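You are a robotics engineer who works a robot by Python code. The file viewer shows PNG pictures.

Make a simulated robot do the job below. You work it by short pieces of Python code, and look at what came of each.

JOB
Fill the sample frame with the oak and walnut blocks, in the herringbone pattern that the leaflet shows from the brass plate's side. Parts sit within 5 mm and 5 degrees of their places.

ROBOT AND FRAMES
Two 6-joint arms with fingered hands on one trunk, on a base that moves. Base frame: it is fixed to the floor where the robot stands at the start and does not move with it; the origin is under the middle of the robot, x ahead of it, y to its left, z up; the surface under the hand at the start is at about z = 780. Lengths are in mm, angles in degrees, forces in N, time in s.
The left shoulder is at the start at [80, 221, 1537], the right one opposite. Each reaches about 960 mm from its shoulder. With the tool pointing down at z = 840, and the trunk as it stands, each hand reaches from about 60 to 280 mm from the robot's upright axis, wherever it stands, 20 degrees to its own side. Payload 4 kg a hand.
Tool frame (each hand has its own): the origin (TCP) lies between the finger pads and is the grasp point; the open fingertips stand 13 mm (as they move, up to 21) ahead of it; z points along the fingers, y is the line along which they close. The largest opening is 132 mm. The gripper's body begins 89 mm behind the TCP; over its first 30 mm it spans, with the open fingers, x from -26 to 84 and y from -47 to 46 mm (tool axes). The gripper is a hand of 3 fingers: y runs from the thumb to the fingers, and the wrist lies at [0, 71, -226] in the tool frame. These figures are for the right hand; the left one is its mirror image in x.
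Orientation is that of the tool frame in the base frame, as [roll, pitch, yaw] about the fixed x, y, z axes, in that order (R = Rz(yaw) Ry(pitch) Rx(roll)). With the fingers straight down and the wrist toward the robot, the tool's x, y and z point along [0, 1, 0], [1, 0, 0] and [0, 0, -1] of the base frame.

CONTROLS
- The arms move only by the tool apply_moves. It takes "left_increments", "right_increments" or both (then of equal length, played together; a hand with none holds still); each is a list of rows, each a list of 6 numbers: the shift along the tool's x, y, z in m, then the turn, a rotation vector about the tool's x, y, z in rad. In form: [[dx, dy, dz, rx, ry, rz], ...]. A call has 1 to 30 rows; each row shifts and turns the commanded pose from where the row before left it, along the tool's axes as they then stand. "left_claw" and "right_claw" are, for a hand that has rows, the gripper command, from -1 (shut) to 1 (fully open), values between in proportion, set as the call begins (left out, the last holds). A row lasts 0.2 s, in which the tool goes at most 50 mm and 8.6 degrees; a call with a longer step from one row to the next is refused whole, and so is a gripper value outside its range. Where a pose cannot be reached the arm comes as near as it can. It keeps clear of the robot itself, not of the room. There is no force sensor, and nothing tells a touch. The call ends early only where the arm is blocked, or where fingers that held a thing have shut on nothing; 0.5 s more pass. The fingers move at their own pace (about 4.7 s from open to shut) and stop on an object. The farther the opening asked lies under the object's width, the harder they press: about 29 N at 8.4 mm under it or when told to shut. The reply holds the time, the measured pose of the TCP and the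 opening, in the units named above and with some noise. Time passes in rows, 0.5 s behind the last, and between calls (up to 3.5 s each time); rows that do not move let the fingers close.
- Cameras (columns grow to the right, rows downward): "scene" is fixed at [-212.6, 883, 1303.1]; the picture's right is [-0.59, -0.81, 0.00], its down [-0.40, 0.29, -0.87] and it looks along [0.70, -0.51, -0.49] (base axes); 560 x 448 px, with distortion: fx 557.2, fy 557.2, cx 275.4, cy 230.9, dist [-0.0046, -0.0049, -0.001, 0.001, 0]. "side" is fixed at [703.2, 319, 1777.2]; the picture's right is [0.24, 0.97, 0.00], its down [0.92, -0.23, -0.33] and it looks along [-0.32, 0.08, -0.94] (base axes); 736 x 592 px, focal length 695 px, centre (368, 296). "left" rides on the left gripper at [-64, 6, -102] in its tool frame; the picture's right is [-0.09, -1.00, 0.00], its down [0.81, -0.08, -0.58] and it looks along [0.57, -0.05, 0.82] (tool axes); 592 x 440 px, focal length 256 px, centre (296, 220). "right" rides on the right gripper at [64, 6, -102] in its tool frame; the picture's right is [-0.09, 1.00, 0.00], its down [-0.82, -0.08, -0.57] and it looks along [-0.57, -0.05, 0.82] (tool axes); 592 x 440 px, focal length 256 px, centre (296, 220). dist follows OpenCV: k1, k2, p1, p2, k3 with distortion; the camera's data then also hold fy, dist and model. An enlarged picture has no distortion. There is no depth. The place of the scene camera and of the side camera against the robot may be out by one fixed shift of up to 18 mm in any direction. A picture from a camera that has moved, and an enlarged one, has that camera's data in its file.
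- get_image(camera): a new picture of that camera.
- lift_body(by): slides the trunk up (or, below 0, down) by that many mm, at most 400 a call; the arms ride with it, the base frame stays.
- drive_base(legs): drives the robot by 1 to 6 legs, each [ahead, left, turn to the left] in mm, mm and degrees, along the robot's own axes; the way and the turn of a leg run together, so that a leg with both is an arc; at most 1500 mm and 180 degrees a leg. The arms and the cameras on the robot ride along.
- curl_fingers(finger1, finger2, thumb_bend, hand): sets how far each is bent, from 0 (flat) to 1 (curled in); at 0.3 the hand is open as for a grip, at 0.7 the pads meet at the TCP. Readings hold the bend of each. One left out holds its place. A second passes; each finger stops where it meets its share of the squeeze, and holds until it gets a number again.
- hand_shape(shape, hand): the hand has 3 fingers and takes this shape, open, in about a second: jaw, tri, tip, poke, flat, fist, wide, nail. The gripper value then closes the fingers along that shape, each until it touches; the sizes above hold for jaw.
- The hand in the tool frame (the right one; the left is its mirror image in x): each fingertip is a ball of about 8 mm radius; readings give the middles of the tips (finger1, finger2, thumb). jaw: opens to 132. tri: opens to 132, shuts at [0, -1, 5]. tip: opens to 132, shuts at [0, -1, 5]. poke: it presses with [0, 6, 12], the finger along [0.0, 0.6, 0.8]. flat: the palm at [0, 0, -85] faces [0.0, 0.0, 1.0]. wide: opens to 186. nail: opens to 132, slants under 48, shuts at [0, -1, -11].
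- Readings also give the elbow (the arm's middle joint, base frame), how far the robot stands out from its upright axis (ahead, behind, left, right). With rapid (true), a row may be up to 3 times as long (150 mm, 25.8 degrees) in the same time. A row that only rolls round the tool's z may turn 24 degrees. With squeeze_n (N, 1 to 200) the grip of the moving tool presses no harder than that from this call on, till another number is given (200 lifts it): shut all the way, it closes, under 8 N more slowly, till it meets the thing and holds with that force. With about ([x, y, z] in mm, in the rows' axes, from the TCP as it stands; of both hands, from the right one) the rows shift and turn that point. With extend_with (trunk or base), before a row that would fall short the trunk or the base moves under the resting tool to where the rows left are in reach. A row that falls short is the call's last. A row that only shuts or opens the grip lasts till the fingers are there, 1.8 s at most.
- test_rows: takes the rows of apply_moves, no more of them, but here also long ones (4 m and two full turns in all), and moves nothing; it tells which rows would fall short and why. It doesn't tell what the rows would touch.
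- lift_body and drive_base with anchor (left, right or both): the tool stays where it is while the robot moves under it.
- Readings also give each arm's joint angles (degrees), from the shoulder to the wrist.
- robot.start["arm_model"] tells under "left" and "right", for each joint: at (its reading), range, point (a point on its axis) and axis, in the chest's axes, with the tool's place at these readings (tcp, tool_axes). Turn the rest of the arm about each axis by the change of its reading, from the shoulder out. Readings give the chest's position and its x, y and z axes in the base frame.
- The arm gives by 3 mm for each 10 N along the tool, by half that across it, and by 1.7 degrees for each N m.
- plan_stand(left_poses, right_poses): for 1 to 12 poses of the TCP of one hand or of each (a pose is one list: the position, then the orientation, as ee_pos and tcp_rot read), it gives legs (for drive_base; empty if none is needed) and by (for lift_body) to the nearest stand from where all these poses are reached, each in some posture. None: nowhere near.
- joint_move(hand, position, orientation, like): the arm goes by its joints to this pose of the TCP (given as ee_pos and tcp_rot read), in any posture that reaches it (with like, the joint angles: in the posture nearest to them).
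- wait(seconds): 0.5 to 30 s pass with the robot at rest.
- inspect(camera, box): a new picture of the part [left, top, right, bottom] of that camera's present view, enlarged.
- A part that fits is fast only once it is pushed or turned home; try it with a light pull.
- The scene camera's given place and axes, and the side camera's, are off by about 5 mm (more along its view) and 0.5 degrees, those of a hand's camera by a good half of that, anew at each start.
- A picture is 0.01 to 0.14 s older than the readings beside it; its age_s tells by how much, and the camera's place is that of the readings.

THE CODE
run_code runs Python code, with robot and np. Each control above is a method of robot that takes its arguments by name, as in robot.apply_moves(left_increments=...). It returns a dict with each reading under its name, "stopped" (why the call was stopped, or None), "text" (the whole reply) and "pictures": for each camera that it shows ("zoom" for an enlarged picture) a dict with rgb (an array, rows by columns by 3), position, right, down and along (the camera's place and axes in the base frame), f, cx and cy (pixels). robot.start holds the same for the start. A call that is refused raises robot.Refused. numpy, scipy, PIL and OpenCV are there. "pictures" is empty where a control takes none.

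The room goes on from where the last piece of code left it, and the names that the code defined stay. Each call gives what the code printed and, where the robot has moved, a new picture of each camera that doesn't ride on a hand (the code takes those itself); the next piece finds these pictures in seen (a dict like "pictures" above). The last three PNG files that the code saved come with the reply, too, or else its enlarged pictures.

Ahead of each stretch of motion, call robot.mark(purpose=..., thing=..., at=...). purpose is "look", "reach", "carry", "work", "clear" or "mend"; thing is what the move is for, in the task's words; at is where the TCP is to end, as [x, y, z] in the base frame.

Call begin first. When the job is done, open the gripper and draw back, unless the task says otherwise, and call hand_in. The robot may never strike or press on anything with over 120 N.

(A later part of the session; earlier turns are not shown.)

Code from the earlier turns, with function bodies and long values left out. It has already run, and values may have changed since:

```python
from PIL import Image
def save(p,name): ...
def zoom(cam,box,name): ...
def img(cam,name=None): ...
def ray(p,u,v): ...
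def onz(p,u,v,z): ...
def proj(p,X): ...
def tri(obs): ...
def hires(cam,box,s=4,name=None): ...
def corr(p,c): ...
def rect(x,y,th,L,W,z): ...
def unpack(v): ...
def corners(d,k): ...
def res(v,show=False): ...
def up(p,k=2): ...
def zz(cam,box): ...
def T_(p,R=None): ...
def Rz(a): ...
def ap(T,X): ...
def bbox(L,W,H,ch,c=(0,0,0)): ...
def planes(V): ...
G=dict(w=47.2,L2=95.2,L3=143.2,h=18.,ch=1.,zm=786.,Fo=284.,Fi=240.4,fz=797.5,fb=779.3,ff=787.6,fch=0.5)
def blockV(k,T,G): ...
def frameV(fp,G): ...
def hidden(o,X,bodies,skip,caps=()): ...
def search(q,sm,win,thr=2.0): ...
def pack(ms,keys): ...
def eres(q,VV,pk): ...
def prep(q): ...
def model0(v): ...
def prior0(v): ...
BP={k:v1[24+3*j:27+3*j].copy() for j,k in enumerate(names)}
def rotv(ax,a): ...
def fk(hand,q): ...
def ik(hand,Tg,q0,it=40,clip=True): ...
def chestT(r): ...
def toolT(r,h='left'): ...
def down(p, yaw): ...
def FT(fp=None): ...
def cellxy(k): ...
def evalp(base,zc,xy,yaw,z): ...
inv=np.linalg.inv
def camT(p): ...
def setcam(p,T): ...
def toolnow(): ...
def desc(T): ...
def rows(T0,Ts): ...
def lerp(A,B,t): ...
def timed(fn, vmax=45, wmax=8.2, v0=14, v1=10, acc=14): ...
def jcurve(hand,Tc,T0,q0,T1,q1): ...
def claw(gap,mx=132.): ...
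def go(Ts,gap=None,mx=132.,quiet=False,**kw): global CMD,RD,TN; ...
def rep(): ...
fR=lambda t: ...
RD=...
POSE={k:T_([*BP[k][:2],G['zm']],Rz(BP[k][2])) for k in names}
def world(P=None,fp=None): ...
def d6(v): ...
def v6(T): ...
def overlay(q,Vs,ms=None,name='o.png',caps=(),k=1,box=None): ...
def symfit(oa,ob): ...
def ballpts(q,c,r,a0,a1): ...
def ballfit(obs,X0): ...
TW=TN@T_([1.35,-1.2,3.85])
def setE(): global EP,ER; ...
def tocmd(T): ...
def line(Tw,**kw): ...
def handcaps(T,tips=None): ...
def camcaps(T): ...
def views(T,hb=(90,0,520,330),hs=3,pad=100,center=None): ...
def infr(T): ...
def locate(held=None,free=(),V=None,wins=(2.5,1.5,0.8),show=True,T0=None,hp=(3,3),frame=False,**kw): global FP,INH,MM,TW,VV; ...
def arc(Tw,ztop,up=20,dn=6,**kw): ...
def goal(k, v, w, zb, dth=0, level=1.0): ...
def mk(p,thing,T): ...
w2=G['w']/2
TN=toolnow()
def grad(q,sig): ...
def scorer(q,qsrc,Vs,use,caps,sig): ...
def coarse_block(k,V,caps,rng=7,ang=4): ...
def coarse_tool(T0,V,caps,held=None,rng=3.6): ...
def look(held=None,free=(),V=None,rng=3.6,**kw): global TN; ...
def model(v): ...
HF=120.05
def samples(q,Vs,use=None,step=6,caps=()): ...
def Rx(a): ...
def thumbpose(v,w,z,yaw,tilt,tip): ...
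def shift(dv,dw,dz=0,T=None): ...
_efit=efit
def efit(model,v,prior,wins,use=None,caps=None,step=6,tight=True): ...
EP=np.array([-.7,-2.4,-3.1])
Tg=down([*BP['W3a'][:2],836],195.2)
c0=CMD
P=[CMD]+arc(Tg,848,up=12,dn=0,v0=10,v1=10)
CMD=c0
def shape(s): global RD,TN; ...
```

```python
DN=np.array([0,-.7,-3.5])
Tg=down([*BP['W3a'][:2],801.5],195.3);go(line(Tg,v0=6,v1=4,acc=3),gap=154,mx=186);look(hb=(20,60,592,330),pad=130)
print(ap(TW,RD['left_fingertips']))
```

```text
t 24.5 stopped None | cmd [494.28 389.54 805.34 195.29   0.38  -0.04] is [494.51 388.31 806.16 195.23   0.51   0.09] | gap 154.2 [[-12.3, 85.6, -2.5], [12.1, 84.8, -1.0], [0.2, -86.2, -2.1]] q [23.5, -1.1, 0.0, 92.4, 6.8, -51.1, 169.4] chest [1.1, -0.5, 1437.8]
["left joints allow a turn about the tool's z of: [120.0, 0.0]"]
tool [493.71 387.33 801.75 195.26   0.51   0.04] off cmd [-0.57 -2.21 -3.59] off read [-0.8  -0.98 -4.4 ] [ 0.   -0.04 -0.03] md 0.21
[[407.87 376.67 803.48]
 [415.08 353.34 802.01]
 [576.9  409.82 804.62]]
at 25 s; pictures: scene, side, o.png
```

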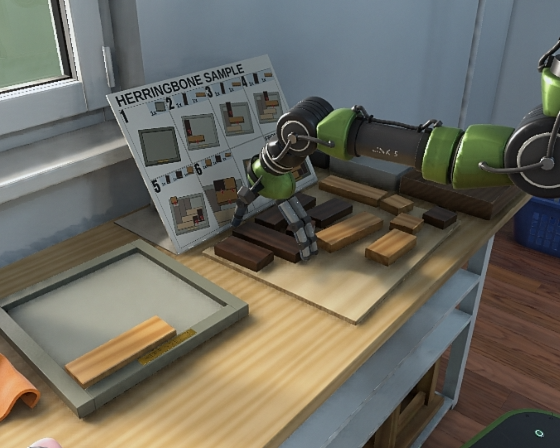

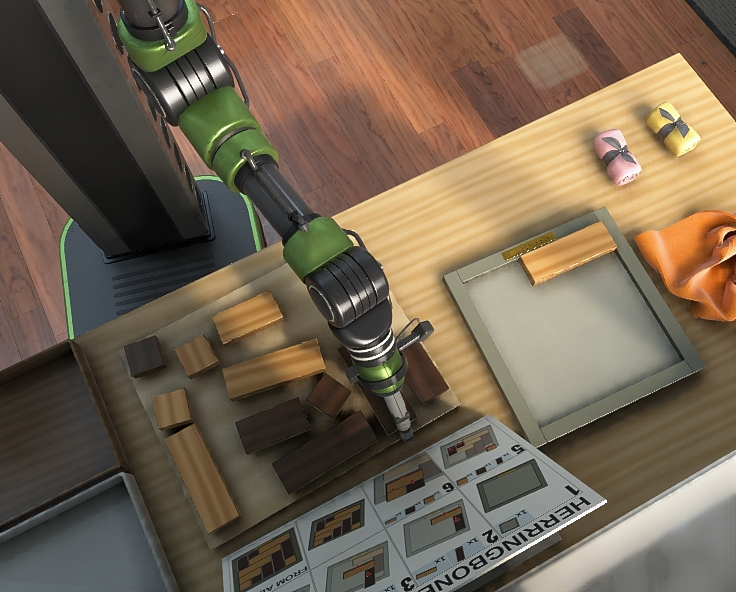

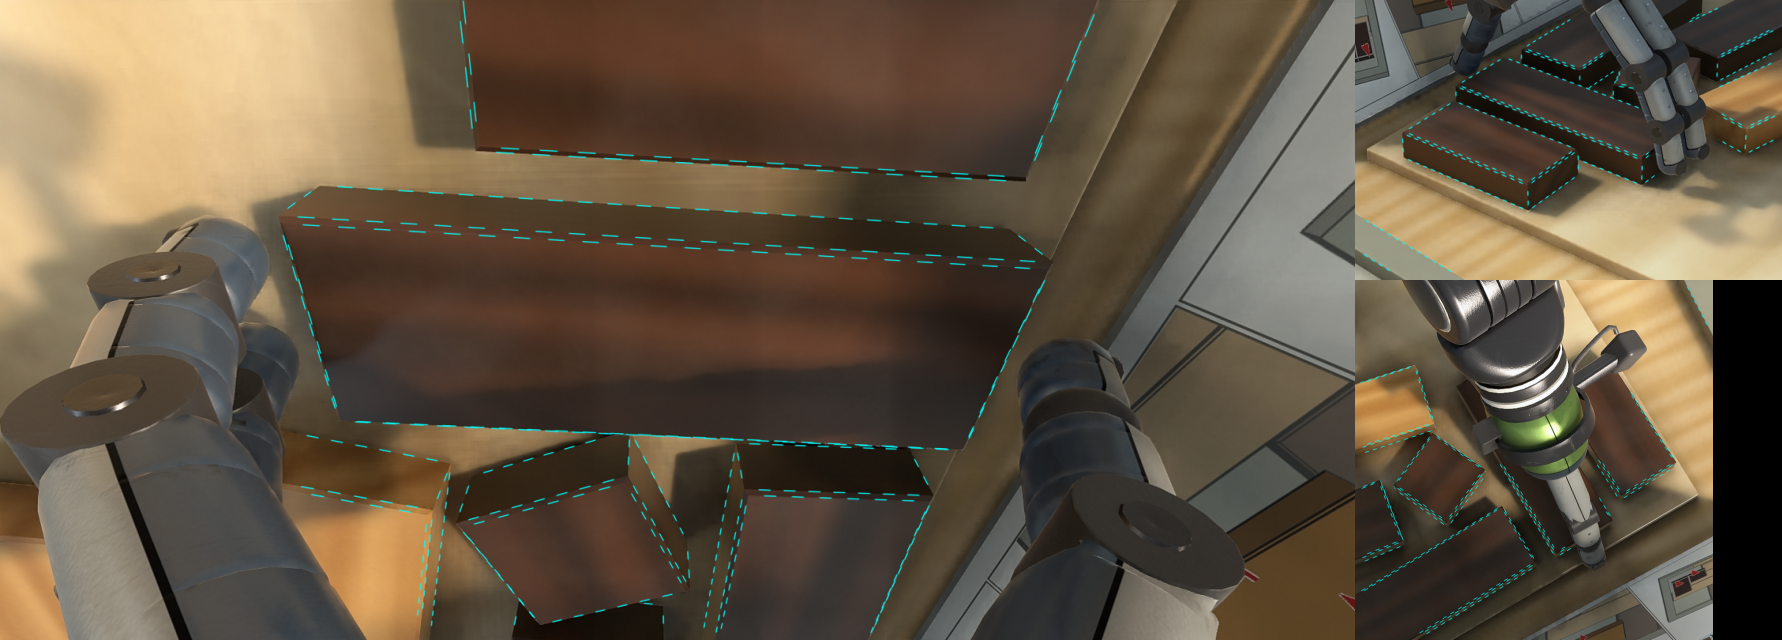

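```python
ER=np.eye(3)
def setE():
    global EP
    EP=TW[:3,3]-CMD[:3,3]
Tg=down([*BP['W3a'][:2],799.2],195.3);B=tocmd(Tg)
go([B,B],gap=0,mx=186,squeeze_n=12)
INH=inv(Tg)@POSE['W3a'];HB=(20,60,592,330);look('W3a',hb=HB,pad=130,show=False);print(ap(TW,RD['left_fingertips']))
```

```text
t 25.5 stopped None | cmd [494.91 389.18 802.79 195.3    0.     0.  ] is [493.66 388.89 804.75 195.3   -0.15  -0.12] | gap 142.5 [[-12.2, 78.4, 1.6], [12.7, 79.2, 2.7], [-0.6, -79.5, 1.2]] q [23.4, -0.6, 0.0, 91.5, 6.5, -51.6, 169.7] chest [0.6, -0.8, 1437.9]
["left joints allow a turn about the tool's z of: [120.0, 0.0]"]
tool [494.25 387.32 800.06 195.3   -0.15  -0.13] off cmd [-0.67 -1.86 -2.73] off read [ 0.59 -1.57 -4.69] [-0.   -0.01  0.  ] md 0.15
  W3a 52/52 26/27 18/18 moved [ 0.16 -0.47 -0.98 -0.13 -0.26  0.06] in frame [ -32.81 -302.7     6.32]
  top middle in tool [ 0.43 -0.09 -4.51] corner z [786.69 786.41 786.4  786.69]
[[415.4  378.4  798.7 ]
 [421.2  354.17 797.54]
 [570.77 408.87 798.65]]
at 26 s; pictures: scene, side, 262_zoom.png, 263_zoom.png, 264_zoom.png
```

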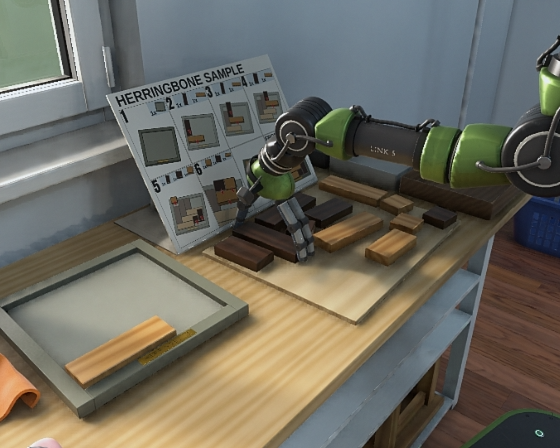

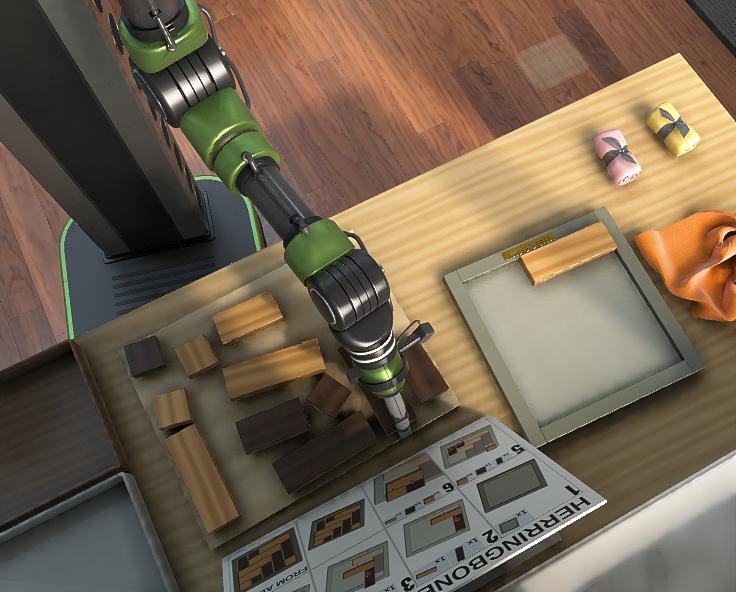

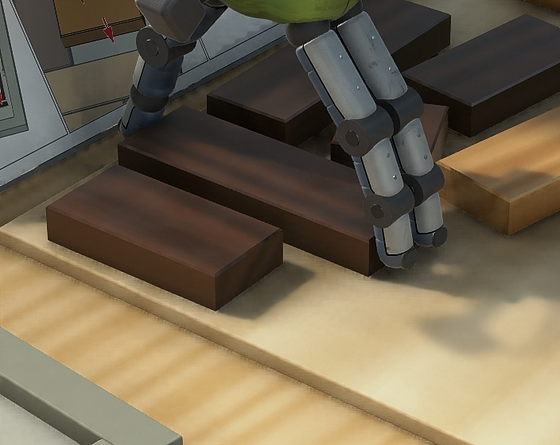

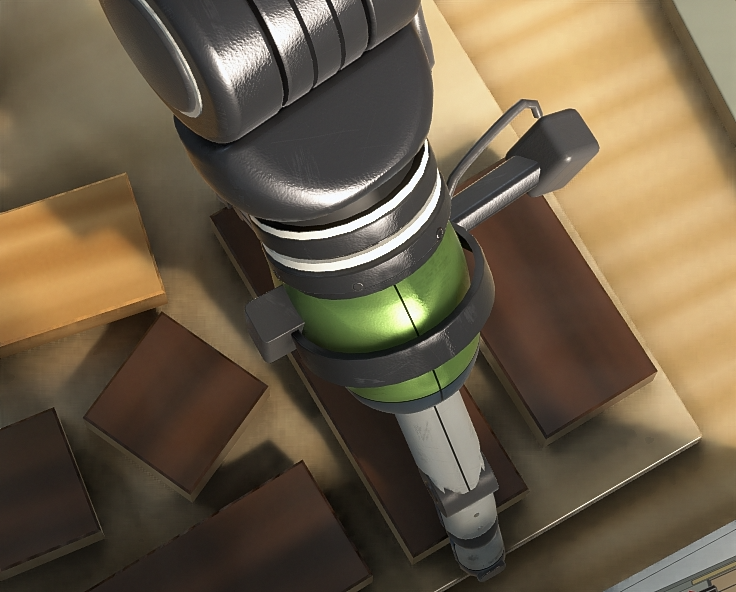

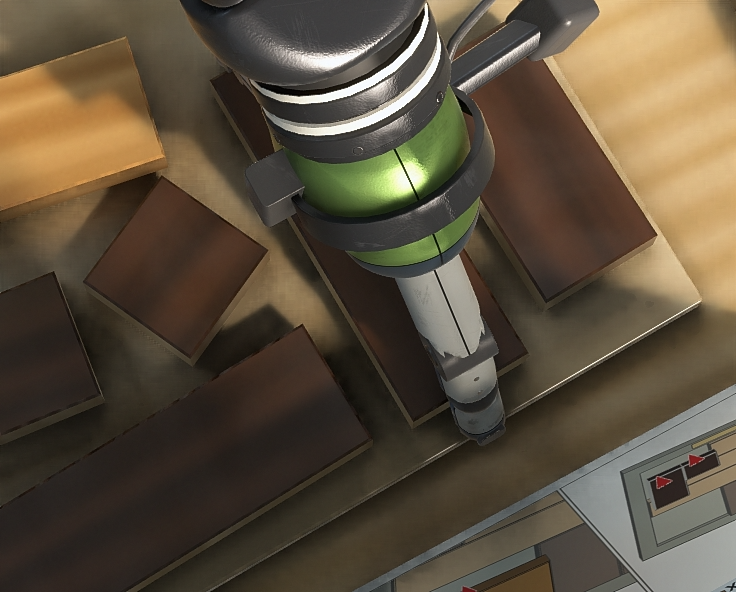

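```python
YAW=190.4
mk('carry','long walnut block',goal('W3a',0,HF-w2,G['ff']+6))
go(line(T_([0,0,36])@Tg,v0=4,v1=6,acc=4));look('W3a',hb=HB,pad=130)
```

```text
t 27.0 stopped stopped in row 4 (left hand): the held thing left the tool; the commanded pose is now the measured one | cmd [495.01 388.83 837.93 195.3    0.     0.  ] is [493.87 387.29 837.77 195.35  -0.31  -0.27] | gap 115.4 [[-11.8, 63.0, 5.6], [12.0, 63.8, 5.4], [-0.3, -67.0, 4.0]] q [23.2, -0.9, 0.0, 97.7, 5.9, -57.4, 170.6] chest [0.9, -0.6, 1437.8]
["left joints allow a turn about the tool's z of: [110.0, 0.0]", 'stopped in row 4 (left hand): the held thing left the tool; the commanded pose is now the measured one']
tool [494.41 386.43 834.67 195.32  -0.32  -0.26] off cmd [-0.6  -2.4  -3.26] off read [ 0.45 -0.85 -3.  ] [0.   0.01 0.03] md 0.22
  W3a 4/46 10/49 13/16 moved [-0.79 -2.01 -1.78  1.65 -1.75 -0.26] in frame [ -33.42 -305.66    6.06]
  top middle in tool [ 3.    1.18 -2.71] corner z [822.23 817.99 816.51 820.76]
at 31 s; pictures: scene, side, o.png
```

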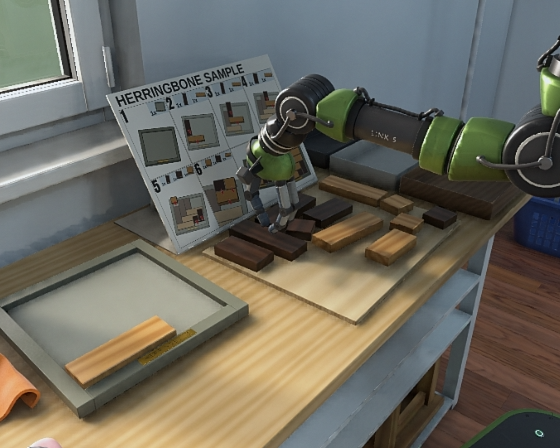

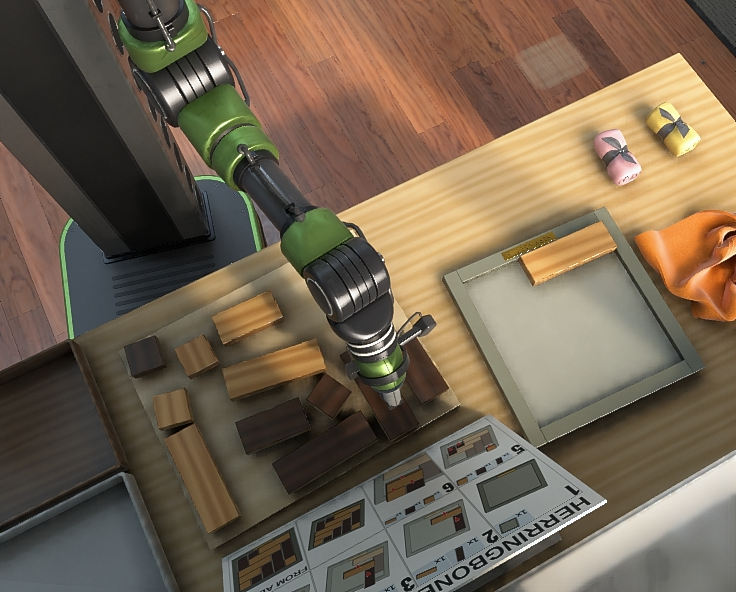

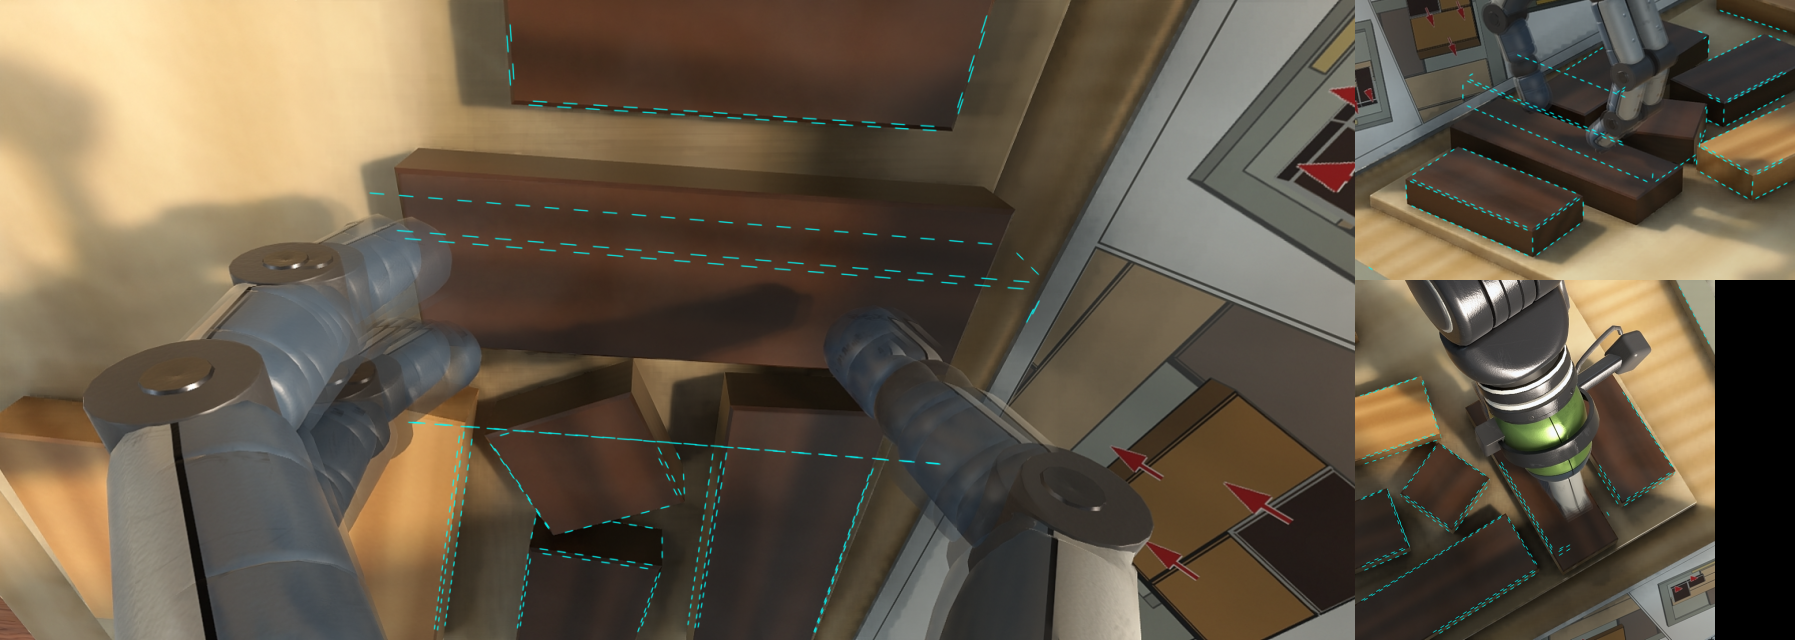

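```python
def blank(): Image.fromarray(np.zeros((8,8,3),np.uint8)).save('o.png')
POSE['W3a']=T_([*BP['W3a'][:2],G['zm']],Rz(BP['W3a'][2]));RD['left_fingertips']=[[-12,8,5],[12,8,5],[0,-9,4]]
CMD=toolnow();look(free=['W3a'],hb=HB,pad=130,show=False)
def xyth(k): T=POSE[k];return T[0,3],T[1,3],np.degrees(np.arctan2(T[1,0],T[0,0]))
print(xyth('W3a'))
Tg=down([*xyth('W3a')[:2],798.0],195.3);mk('mend','long walnut block',Tg)
shape('wide');go(line(Tg,v0=5,v1=3,acc=2.5),gap=149,mx=186);look(hb=HB,pad=130,show=False);print(ap(TW,RD['left_fingertips']));blank()
```

```text
coarse W3a [ 7.  -1.5  0. ]
tool [494.42 386.42 834.64 195.3   -0.29  -0.25] off cmd [ 0.54 -0.87 -3.04] off read [ 0.54 -0.87 -3.04] [0.01 0.01 0.05] md 0.18
  W3a 26/39 28/38 29/29 moved [0.22 0.   0.06] in frame [ -25.61 -303.33    6.32]
(np.float64(501.6922752504548), np.float64(387.613980658885), np.float64(16.786857772973182))
t 31.7 stopped None | cmd [493.89 387.29 837.67 195.35  -0.3   -0.27] is [493.89 387.29 837.77 195.35  -0.3   -0.27] | gap 104.6 [[-11.8, 55.4, 6.6], [12.2, 56.3, 7.0], [0.0, -58.2, 4.6]] q [23.2, -0.9, 0.0, 97.7, 5.9, -57.4, 170.6] chest [1.1, -0.5, 1437.8]
t 34.1 stopped None | cmd [501.16 388.48 801.04 195.3   -0.    -0.  ] is [501.86 388.08 801.42 195.38  -0.02   0.29] | gap 150.8 [[-12.3, 82.9, 0.1], [11.4, 82.6, 0.6], [-1.0, -82.9, -1.2]] q [23.2, 0.4, 0.0, 90.2, 6.8, -51.1, 169.8] chest [1.1, -0.6, 1437.8]
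["left joints allow a turn about the tool's z of: [130.0, 0.0]"]
tool [501.6  387.27 798.27 195.35  -0.03   0.28] off cmd [ 0.44 -1.21 -2.77] off read [-0.27 -0.8  -3.16] [-0.01 -0.01  0.04] md 0.22
[[418.4  377.19 798.15]
 [424.96 354.42 797.76]
 [581.27 410.18 799.43]]
at 34 s; pictures: scene, side, o.png
```

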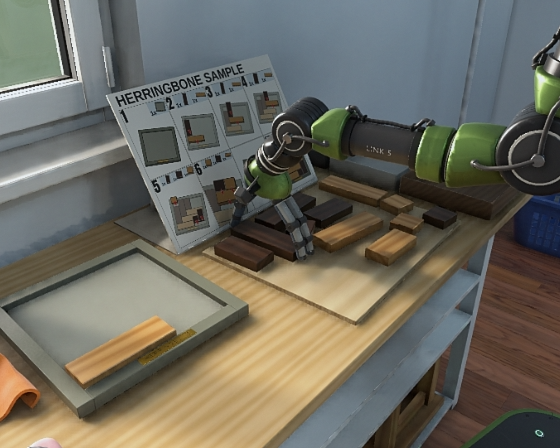

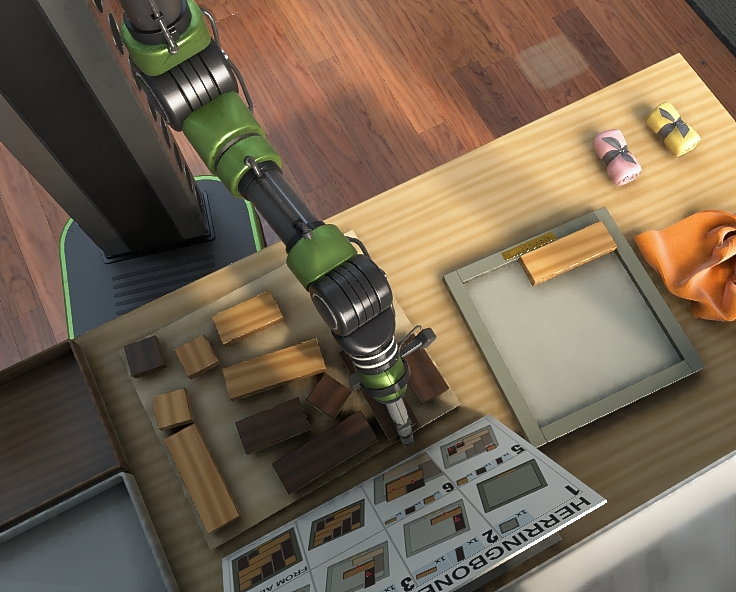

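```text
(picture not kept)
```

```python
look(free=['W3a'],V=VV,show=False);print(xyth('W3a'),ap(inv(TW)@POSE['W3a'],[0,0,18]))
go([CMD],gap=125,mx=186,squeeze_n=200);print(RD['left_bend'])
INH=inv(TW)@POSE['W3a'];look('W3a',hb=HB,pad=130);print(ap(TW,RD['left_fingertips']))
```

```text
coarse W3a [-1.5  0.   0. ]
tool [501.64 387.28 798.33 195.31  -0.01   0.27] off cmd [ 0.49 -1.2  -2.71] off read [-0.22 -0.79 -3.1 ] [ 0.01 -0.02  0.07] md 0.18
  W3a 59/59 30/31 17/17 moved [ 0.12 -0.03 -0.11] in frame [ -26.98 -303.52    6.21]
(np.float64(500.3845591527381), np.float64(387.1836332728546), np.float64(16.68116718279978)) [-0.21  1.24 -6.35]
t 35.1 stopped None | cmd [501.16 388.48 801.04 195.3   -0.    -0.  ] is [502.51 387.87 802.92 195.28   0.11   0.37] | gap 135.6 [[-11.6, 78.8, 2.2], [12.0, 78.4, 2.4], [-0.1, -79.1, 0.7]] q [23.2, 0.3, 0.0, 90.3, 6.9, -51.0, 169.8] chest [0.9, -0.7, 1437.8]
["left joints allow a turn about the tool's z of: [130.0, 0.0]"]
[0.26, 0.26, 0.32]
tool [501.73 387.42 799.1  195.28   0.12   0.34] off cmd [ 0.58 -1.06 -1.93] off read [-0.78 -0.45 -3.82] [ 0.01 -0.03 -0.  ] md 0.16
  W3a 53/53 27/27 17/17 moved [ 0.5  -0.13 -0.86  0.06  0.05  0.03] in frame [ -26.33 -303.48    6.22]
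  top middle in tool [-0.08  0.72 -5.51] corner z [786.69 786.49 786.5  786.69]
[[422.67 377.83 796.68]
 [429.27 355.17 796.62]
 [578.01 408.36 798.56]]
at 35 s; pictures: scene, side, o.png
```

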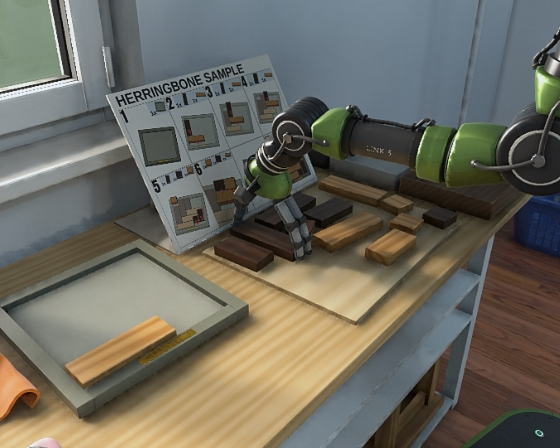

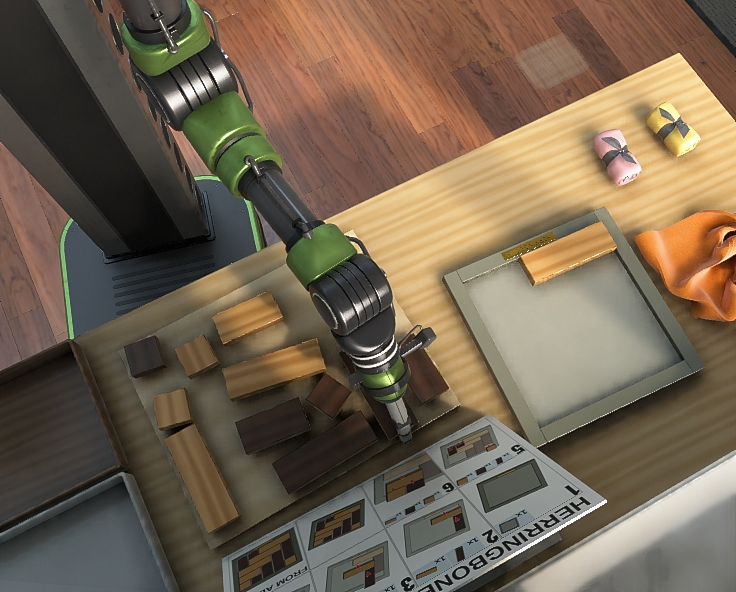

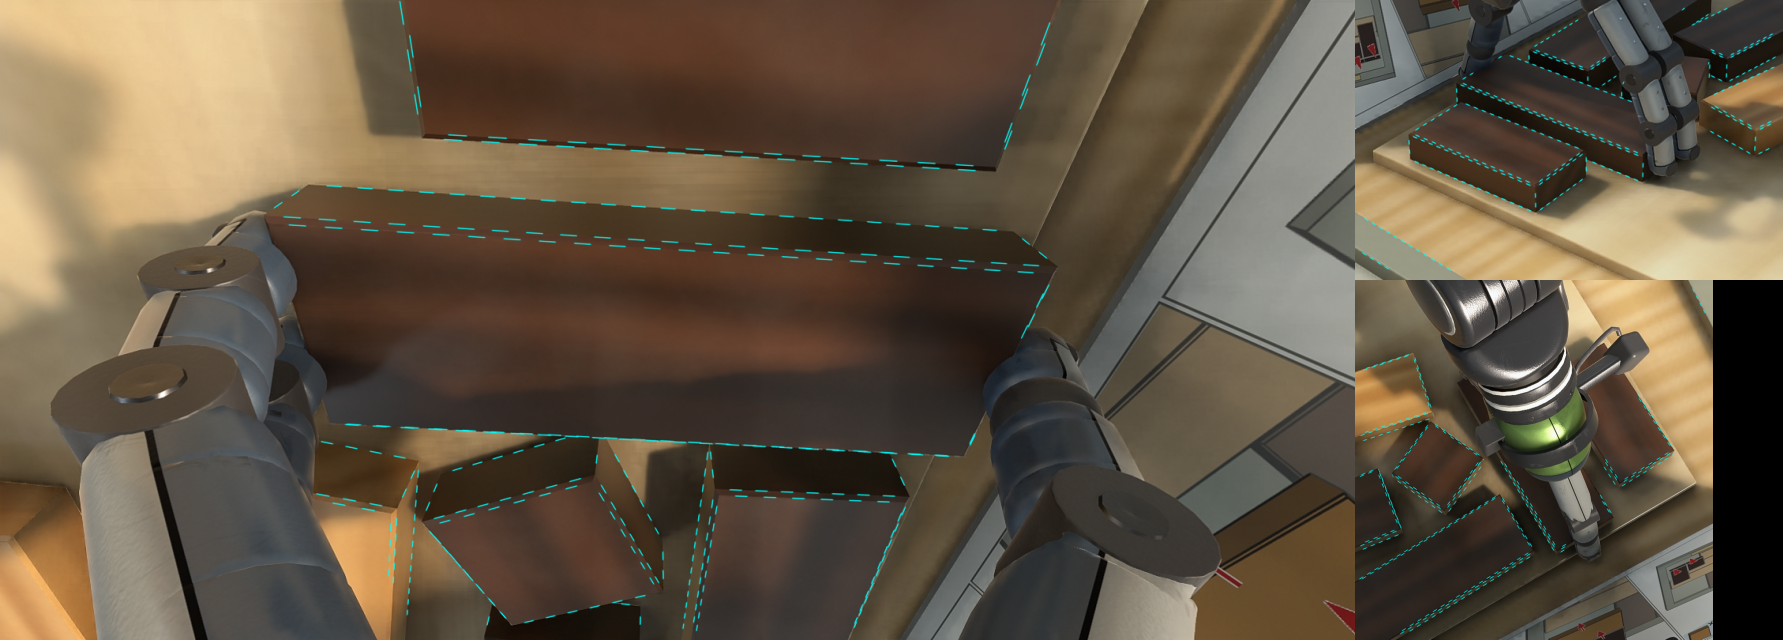

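```python
mk('carry','long walnut block',goal('W3a',0,HF-w2,G['ff']+6))
go([shift(0,0,3),shift(0,0,7)]);look('W3a',hb=HB,pad=130,wins=(4,2.5,1.2,.7));print(ap(TW,RD['left_fingertips']))
```

```text
t 35.9 stopped None | cmd [501.16 388.48 808.04 195.3   -0.    -0.  ] is [502.46 387.17 806.32 195.25  -0.12   0.3 ] | gap 135.6 [[-11.6, 78.8, 2.2], [12.0, 78.4, 2.4], [-0.1, -79.1, 0.7]] q [23.2, 0.3, 0.0, 91.3, 6.7, -52.1, 170.0] chest [1.2, -0.5, 1437.8]
["left joints allow a turn about the tool's z of: [120.0, 0.0]"]
tool [501.64 387.3  804.41 195.26  -0.11   0.29] off cmd [ 0.49 -1.19 -3.63] off read [-0.82  0.13 -1.91] [ 0.01 -0.01 -0.01] md 0.15
  W3a 50/53 29/36 16/16 moved [-0.11  0.12 -0.24  0.4  -0.09  0.02] in frame [ -26.61 -303.48    6.22]
  top middle in tool [-0.06  0.86 -5.27] corner z [791.78 791.92 791.55 791.4 ]
[[422.57 377.74 802.3 ]
 [429.16 355.08 802.21]
 [577.93 408.2  803.56]]
at 36 s; pictures: scene, side, o.png
```

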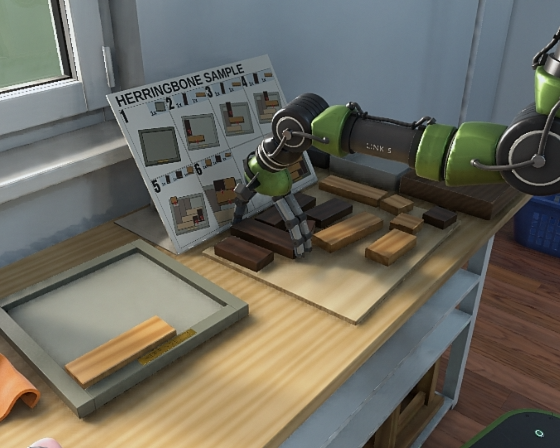

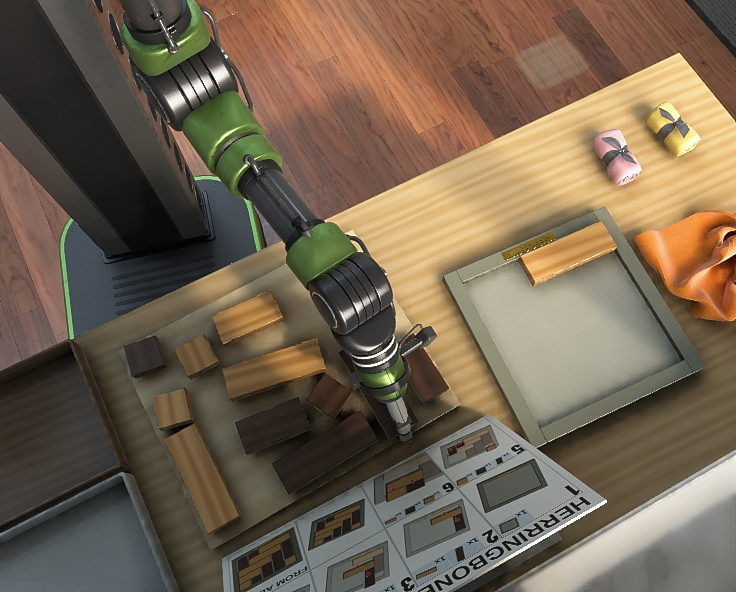

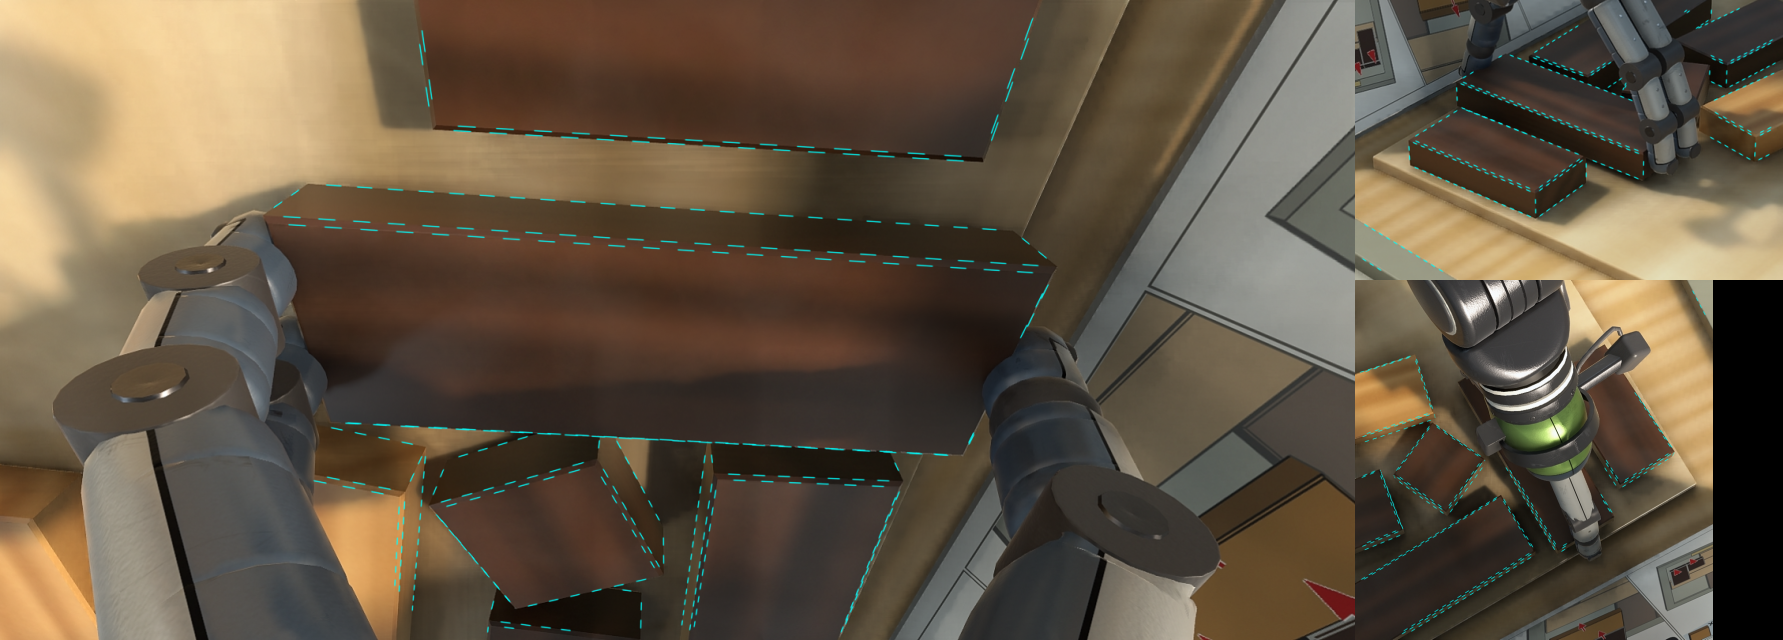

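```python
Tg=down([478,585,833],189.0);go(arc(Tg,836,up=19,dn=0,v0=8,v1=10));look('W3a',hb=HB,pad=130,wins=(4,2.5,1.2,.7));print(RD['robot x, y, heading'],RD['stands out'],RD['right_ee_pos'])
```

```text
t 38.5 stopped None | cmd [477.51 586.19 836.63 189.     0.    -0.  ] is [478.63 586.9  835.24 188.87   0.02  -0.06] | gap 135.6 [[-11.6, 78.8, 2.2], [12.0, 78.4, 2.4], [-0.1, -79.1, 0.7]] q [47.4, 15.8, 0.0, 76.5, 27.1, -61.7, 135.1] chest [2.9, 0.7, 1437.4]
["left joints allow a turn about the tool's z of: [320.0, -20.0]"]
tool [477.5  585.08 832.39 188.91  -0.01  -0.05] off cmd [-0.01 -1.11 -4.24] off read [-1.12 -1.82 -2.85] [-0.03  0.01 -0.03] md 0.26
  W3a 53/53 37/37 25/27 moved [ 0.16 -0.01 -0.12  0.11  0.15 -0.05] in frame [ -14.21 -104.44   -0.18]
  top middle in tool [-0.02  0.65 -5.15] corner z [819.77 820.01 819.27 819.03]
[-0.0, 0.4, -0.1] [568.0, 290.0, 676.0, 450.0] [387.2, -399.7, 915.1]
at 39 s; pictures: scene, side, o.png
```

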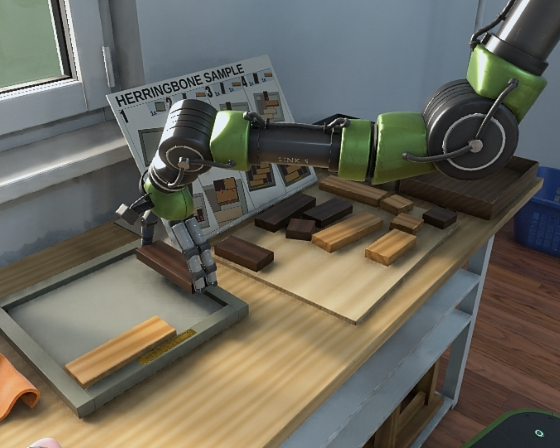

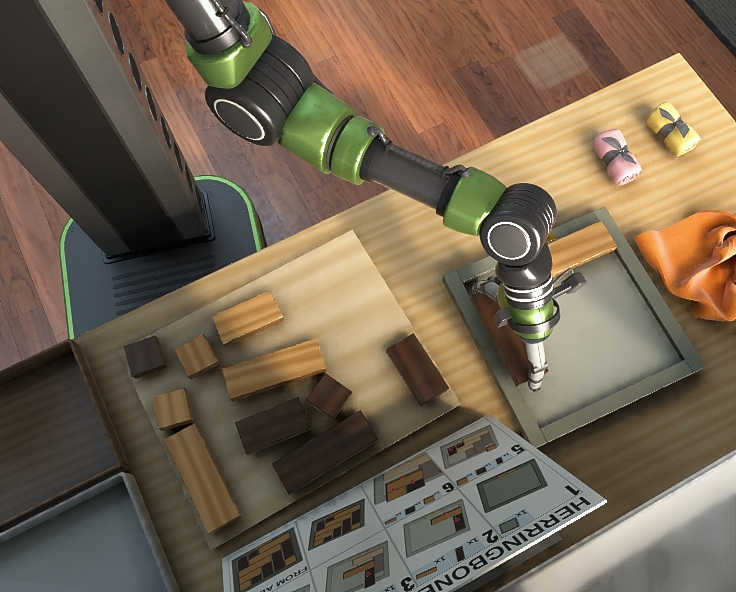

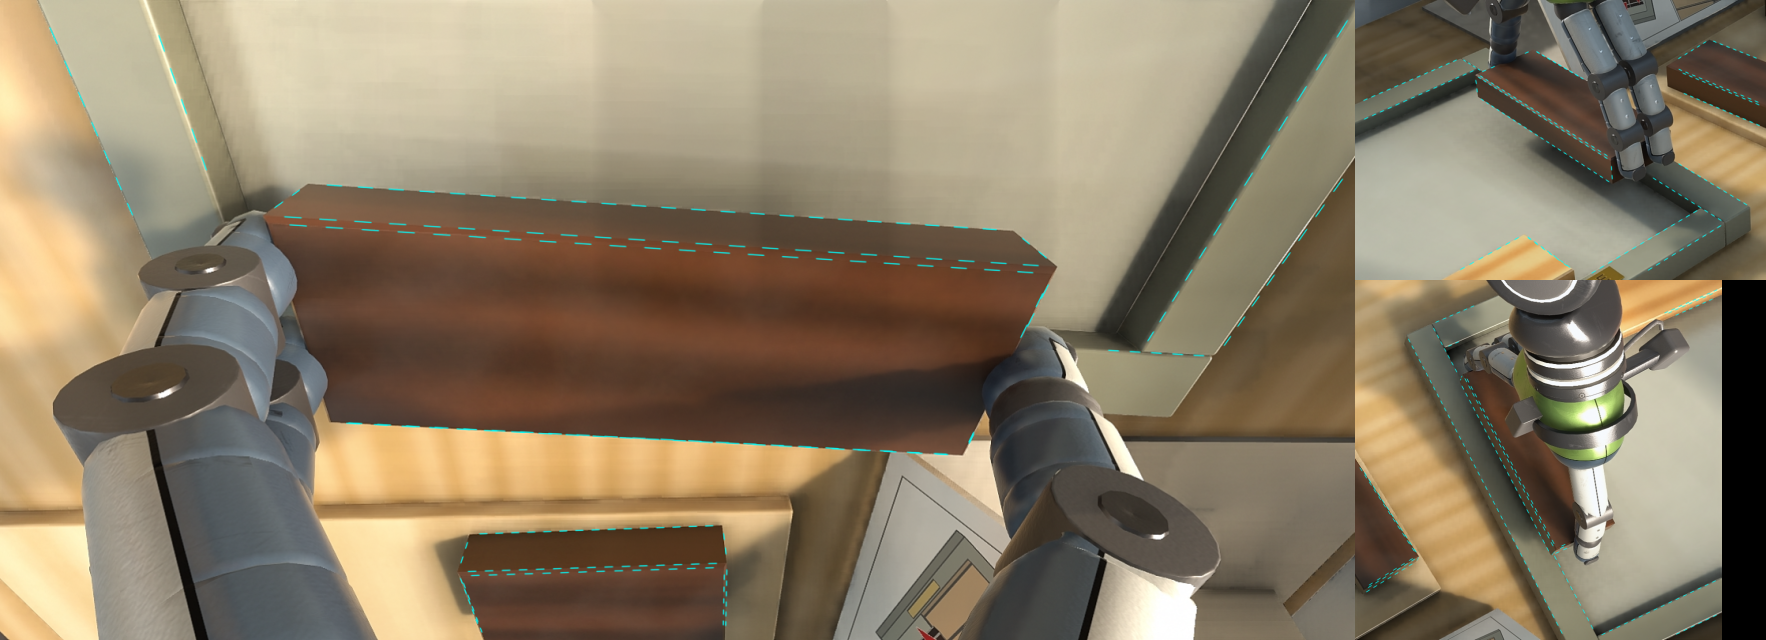

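```python
Tb=toolnow();RD=robot.drive_base(legs=[[-25,198,0]]);TN=toolnow();print(RD['robot x, y, heading'],RD['right_ee_pos'])
CMD=TN@inv(Tb)@CMD;rep();DN=np.array([-.4,-.9,-3.3]);look('W3a',hb=HB,pad=130,rng=5)
```

```text
[-22.0, 197.5, 0.1] [363.9, -201.1, 915.4]
t 41.0 stopped None | cmd [452.63 782.36 837.56 189.06   0.03   0.03] is [453.75 783.08 836.17 188.93   0.05  -0.03] | gap 135.6 [[-11.6, 78.8, 2.2], [12.0, 78.4, 2.4], [-0.1, -79.1, 0.7]] q [47.3, 15.7, 0.0, 76.7, 27.0, -61.7, 135.3] chest [-23.4, 198.3, 1437.9]
tool [453.34 781.52 833.36 188.95   0.02  -0.08] off cmd [ 0.7  -0.84 -4.2 ] off read [-0.41 -1.56 -2.81] [-0.03 -0.05 -0.01] md 0.41
  W3a 53/53 8/27 27/28 moved [-0.07  0.04  0.06  0.18  0.02 -0.01] in frame [-2.36 93.17 -0.15]
  top middle in tool [-0.    0.72 -5.2 ] corner z [820.89 821.11 820.19 819.98]
at 41 s; pictures: scene, side, o.png
```

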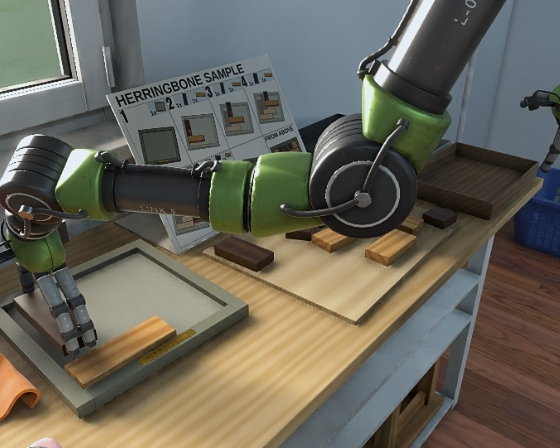

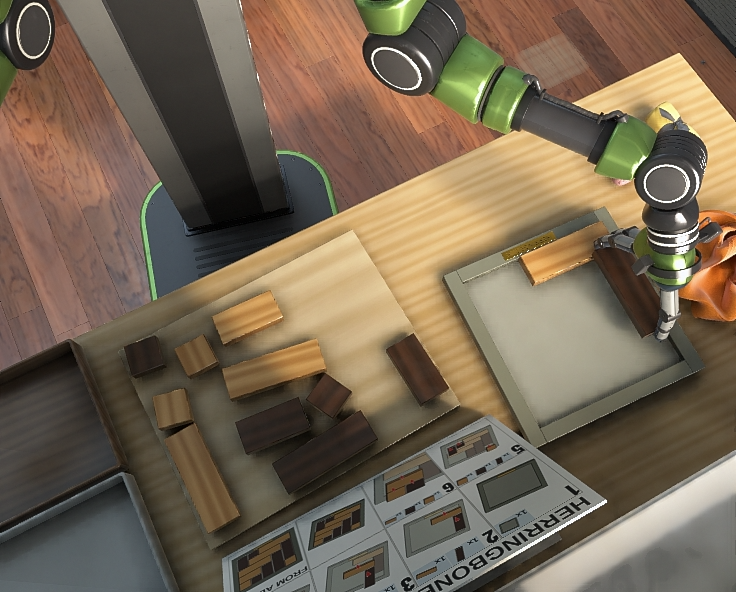

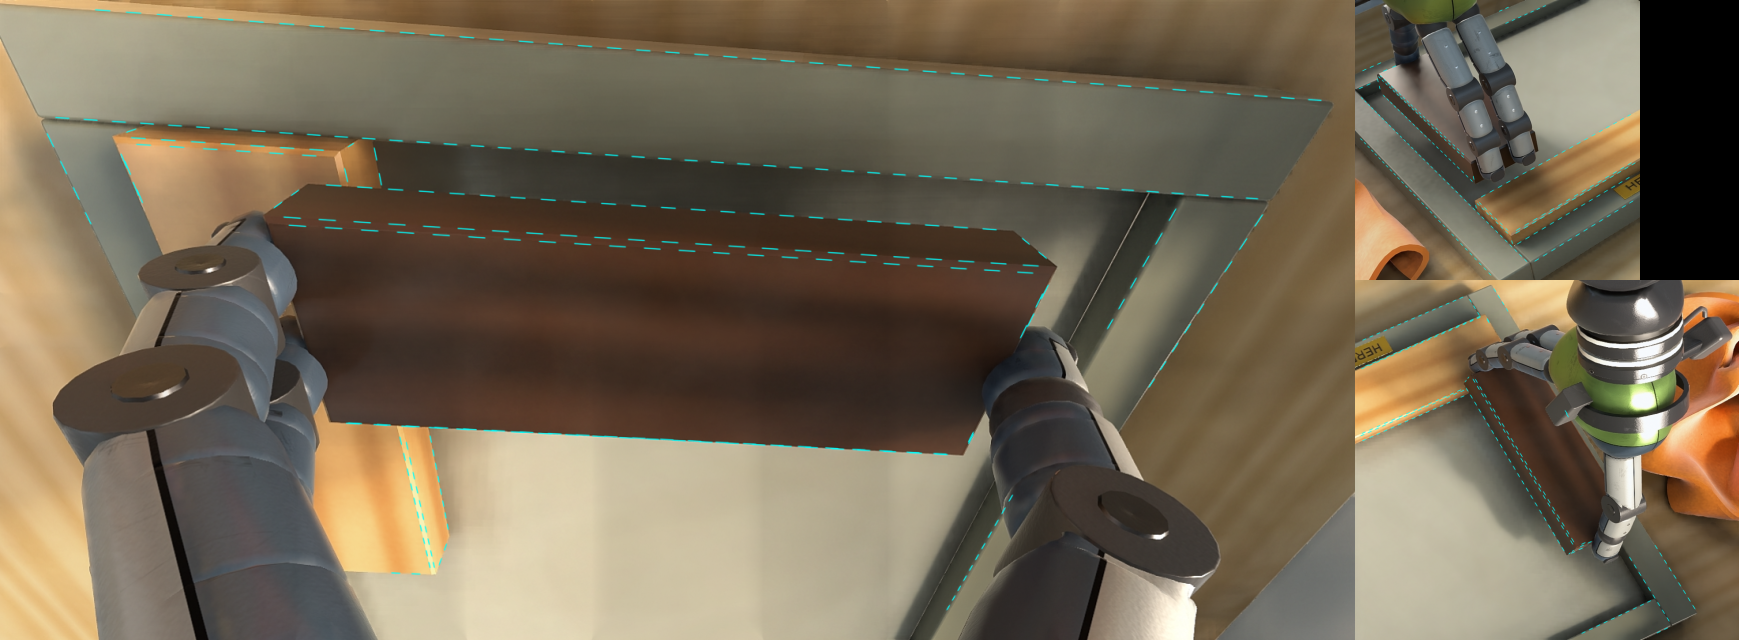

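```python
def dims(k): return {'1':G['w'],'2':G['L2'],'3':G['L3']}[k[1]],G['w']
def goalT(k,v,w,zlow,tilt=0,dth=0):
    # tilt>0: the thumb's side is the low one; the low bottom edge stands over its final place
    Tb=goal(k,v,w,zlow,dth)@INH
    ty=INH[:3,:3].T@[0,1,0];i=int(np.argmax(abs(ty[:2])));d=np.zeros(3);d[i]=np.sign(ty[i])*(1 if tilt>=0 else -1)
    p=-d*dims(k)[i]/2;Rm=rotv(np.cross(d,[0,0,1]),np.radians(abs(tilt)))
    return Tb@T_(p-Rm@p,Rm)@inv(INH)
def rel(Tw): return T_(Tw[:3,3]-TW[:3,3]+CMD[:3,3],CMD[:3,:3]@TW[:3,:3].T@Tw[:3,:3])
def st(k):
    print('bottom corners (v,w,z)',ap(inv(FT()),world()[k][:4]).round(2).tolist());t=ap(inv(FT())@TW,RD['left_fingertips']);t[:,2]-=[7.5,7.5,8.6];print('tip ends',t.round(1).tolist())
Tg=goalT('W3a',-0.65+1.0,96.05-1.3,G['ff']+2.5,5.9);A=CMD;B=rel(Tg)
P=[lerp(A,B,s) for s in(.25,.6,.9,1,1)]
for T,f in zip(P,(.12,.38,.68,.9,1)):T[2,3]=A[2,3]*(1-f)+B[2,3]*f
go(P);look('W3a',hb=HB,pad=130);st('W3a')
```

```text
t 42.4 stopped None | cmd [456.61 784.96 816.78 189.19  -5.76   1.27] is [458.52 785.49 815.55 188.81  -5.54   1.19] | gap 135.5 [[-11.9, 78.1, 2.0], [12.0, 78.4, 2.4], [-0.1, -79.1, 0.7]] q [46.0, 20.3, 0.0, 67.5, 23.7, -61.7, 136.9] chest [-21.6, 200.6, 1437.0]
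["left joints allow a turn about the tool's z of: [80.0, -20.0]"]
tool [457.25 784.53 812.27 188.87  -5.55   1.19] off cmd [ 0.64 -0.43 -4.51] off read [-1.27 -0.96 -3.27] [-0.01  0.   -0.05] md 0.38
  W3a 50/51 8/25 28/30 moved [ 0.27 -0.17 -0.11 -0.43  0.02 -0.  ] in frame [ 1.04 95.   -0.23]
  top middle in tool [ 0.02  0.44 -5.09] corner z [792.15 806.37 806.76 792.53]
bottom corners (v,w,z) [[72.27, 118.37, 792.15], [-70.04, 118.94, 806.37], [-70.19, 71.63, 806.76], [72.12, 71.06, 792.53]]
tip ends [[-74.8, 109.1, 810.1], [-75.8, 85.2, 810.2], [81.4, 92.9, 795.3]]
at 42 s; pictures: scene, side, o.png
```

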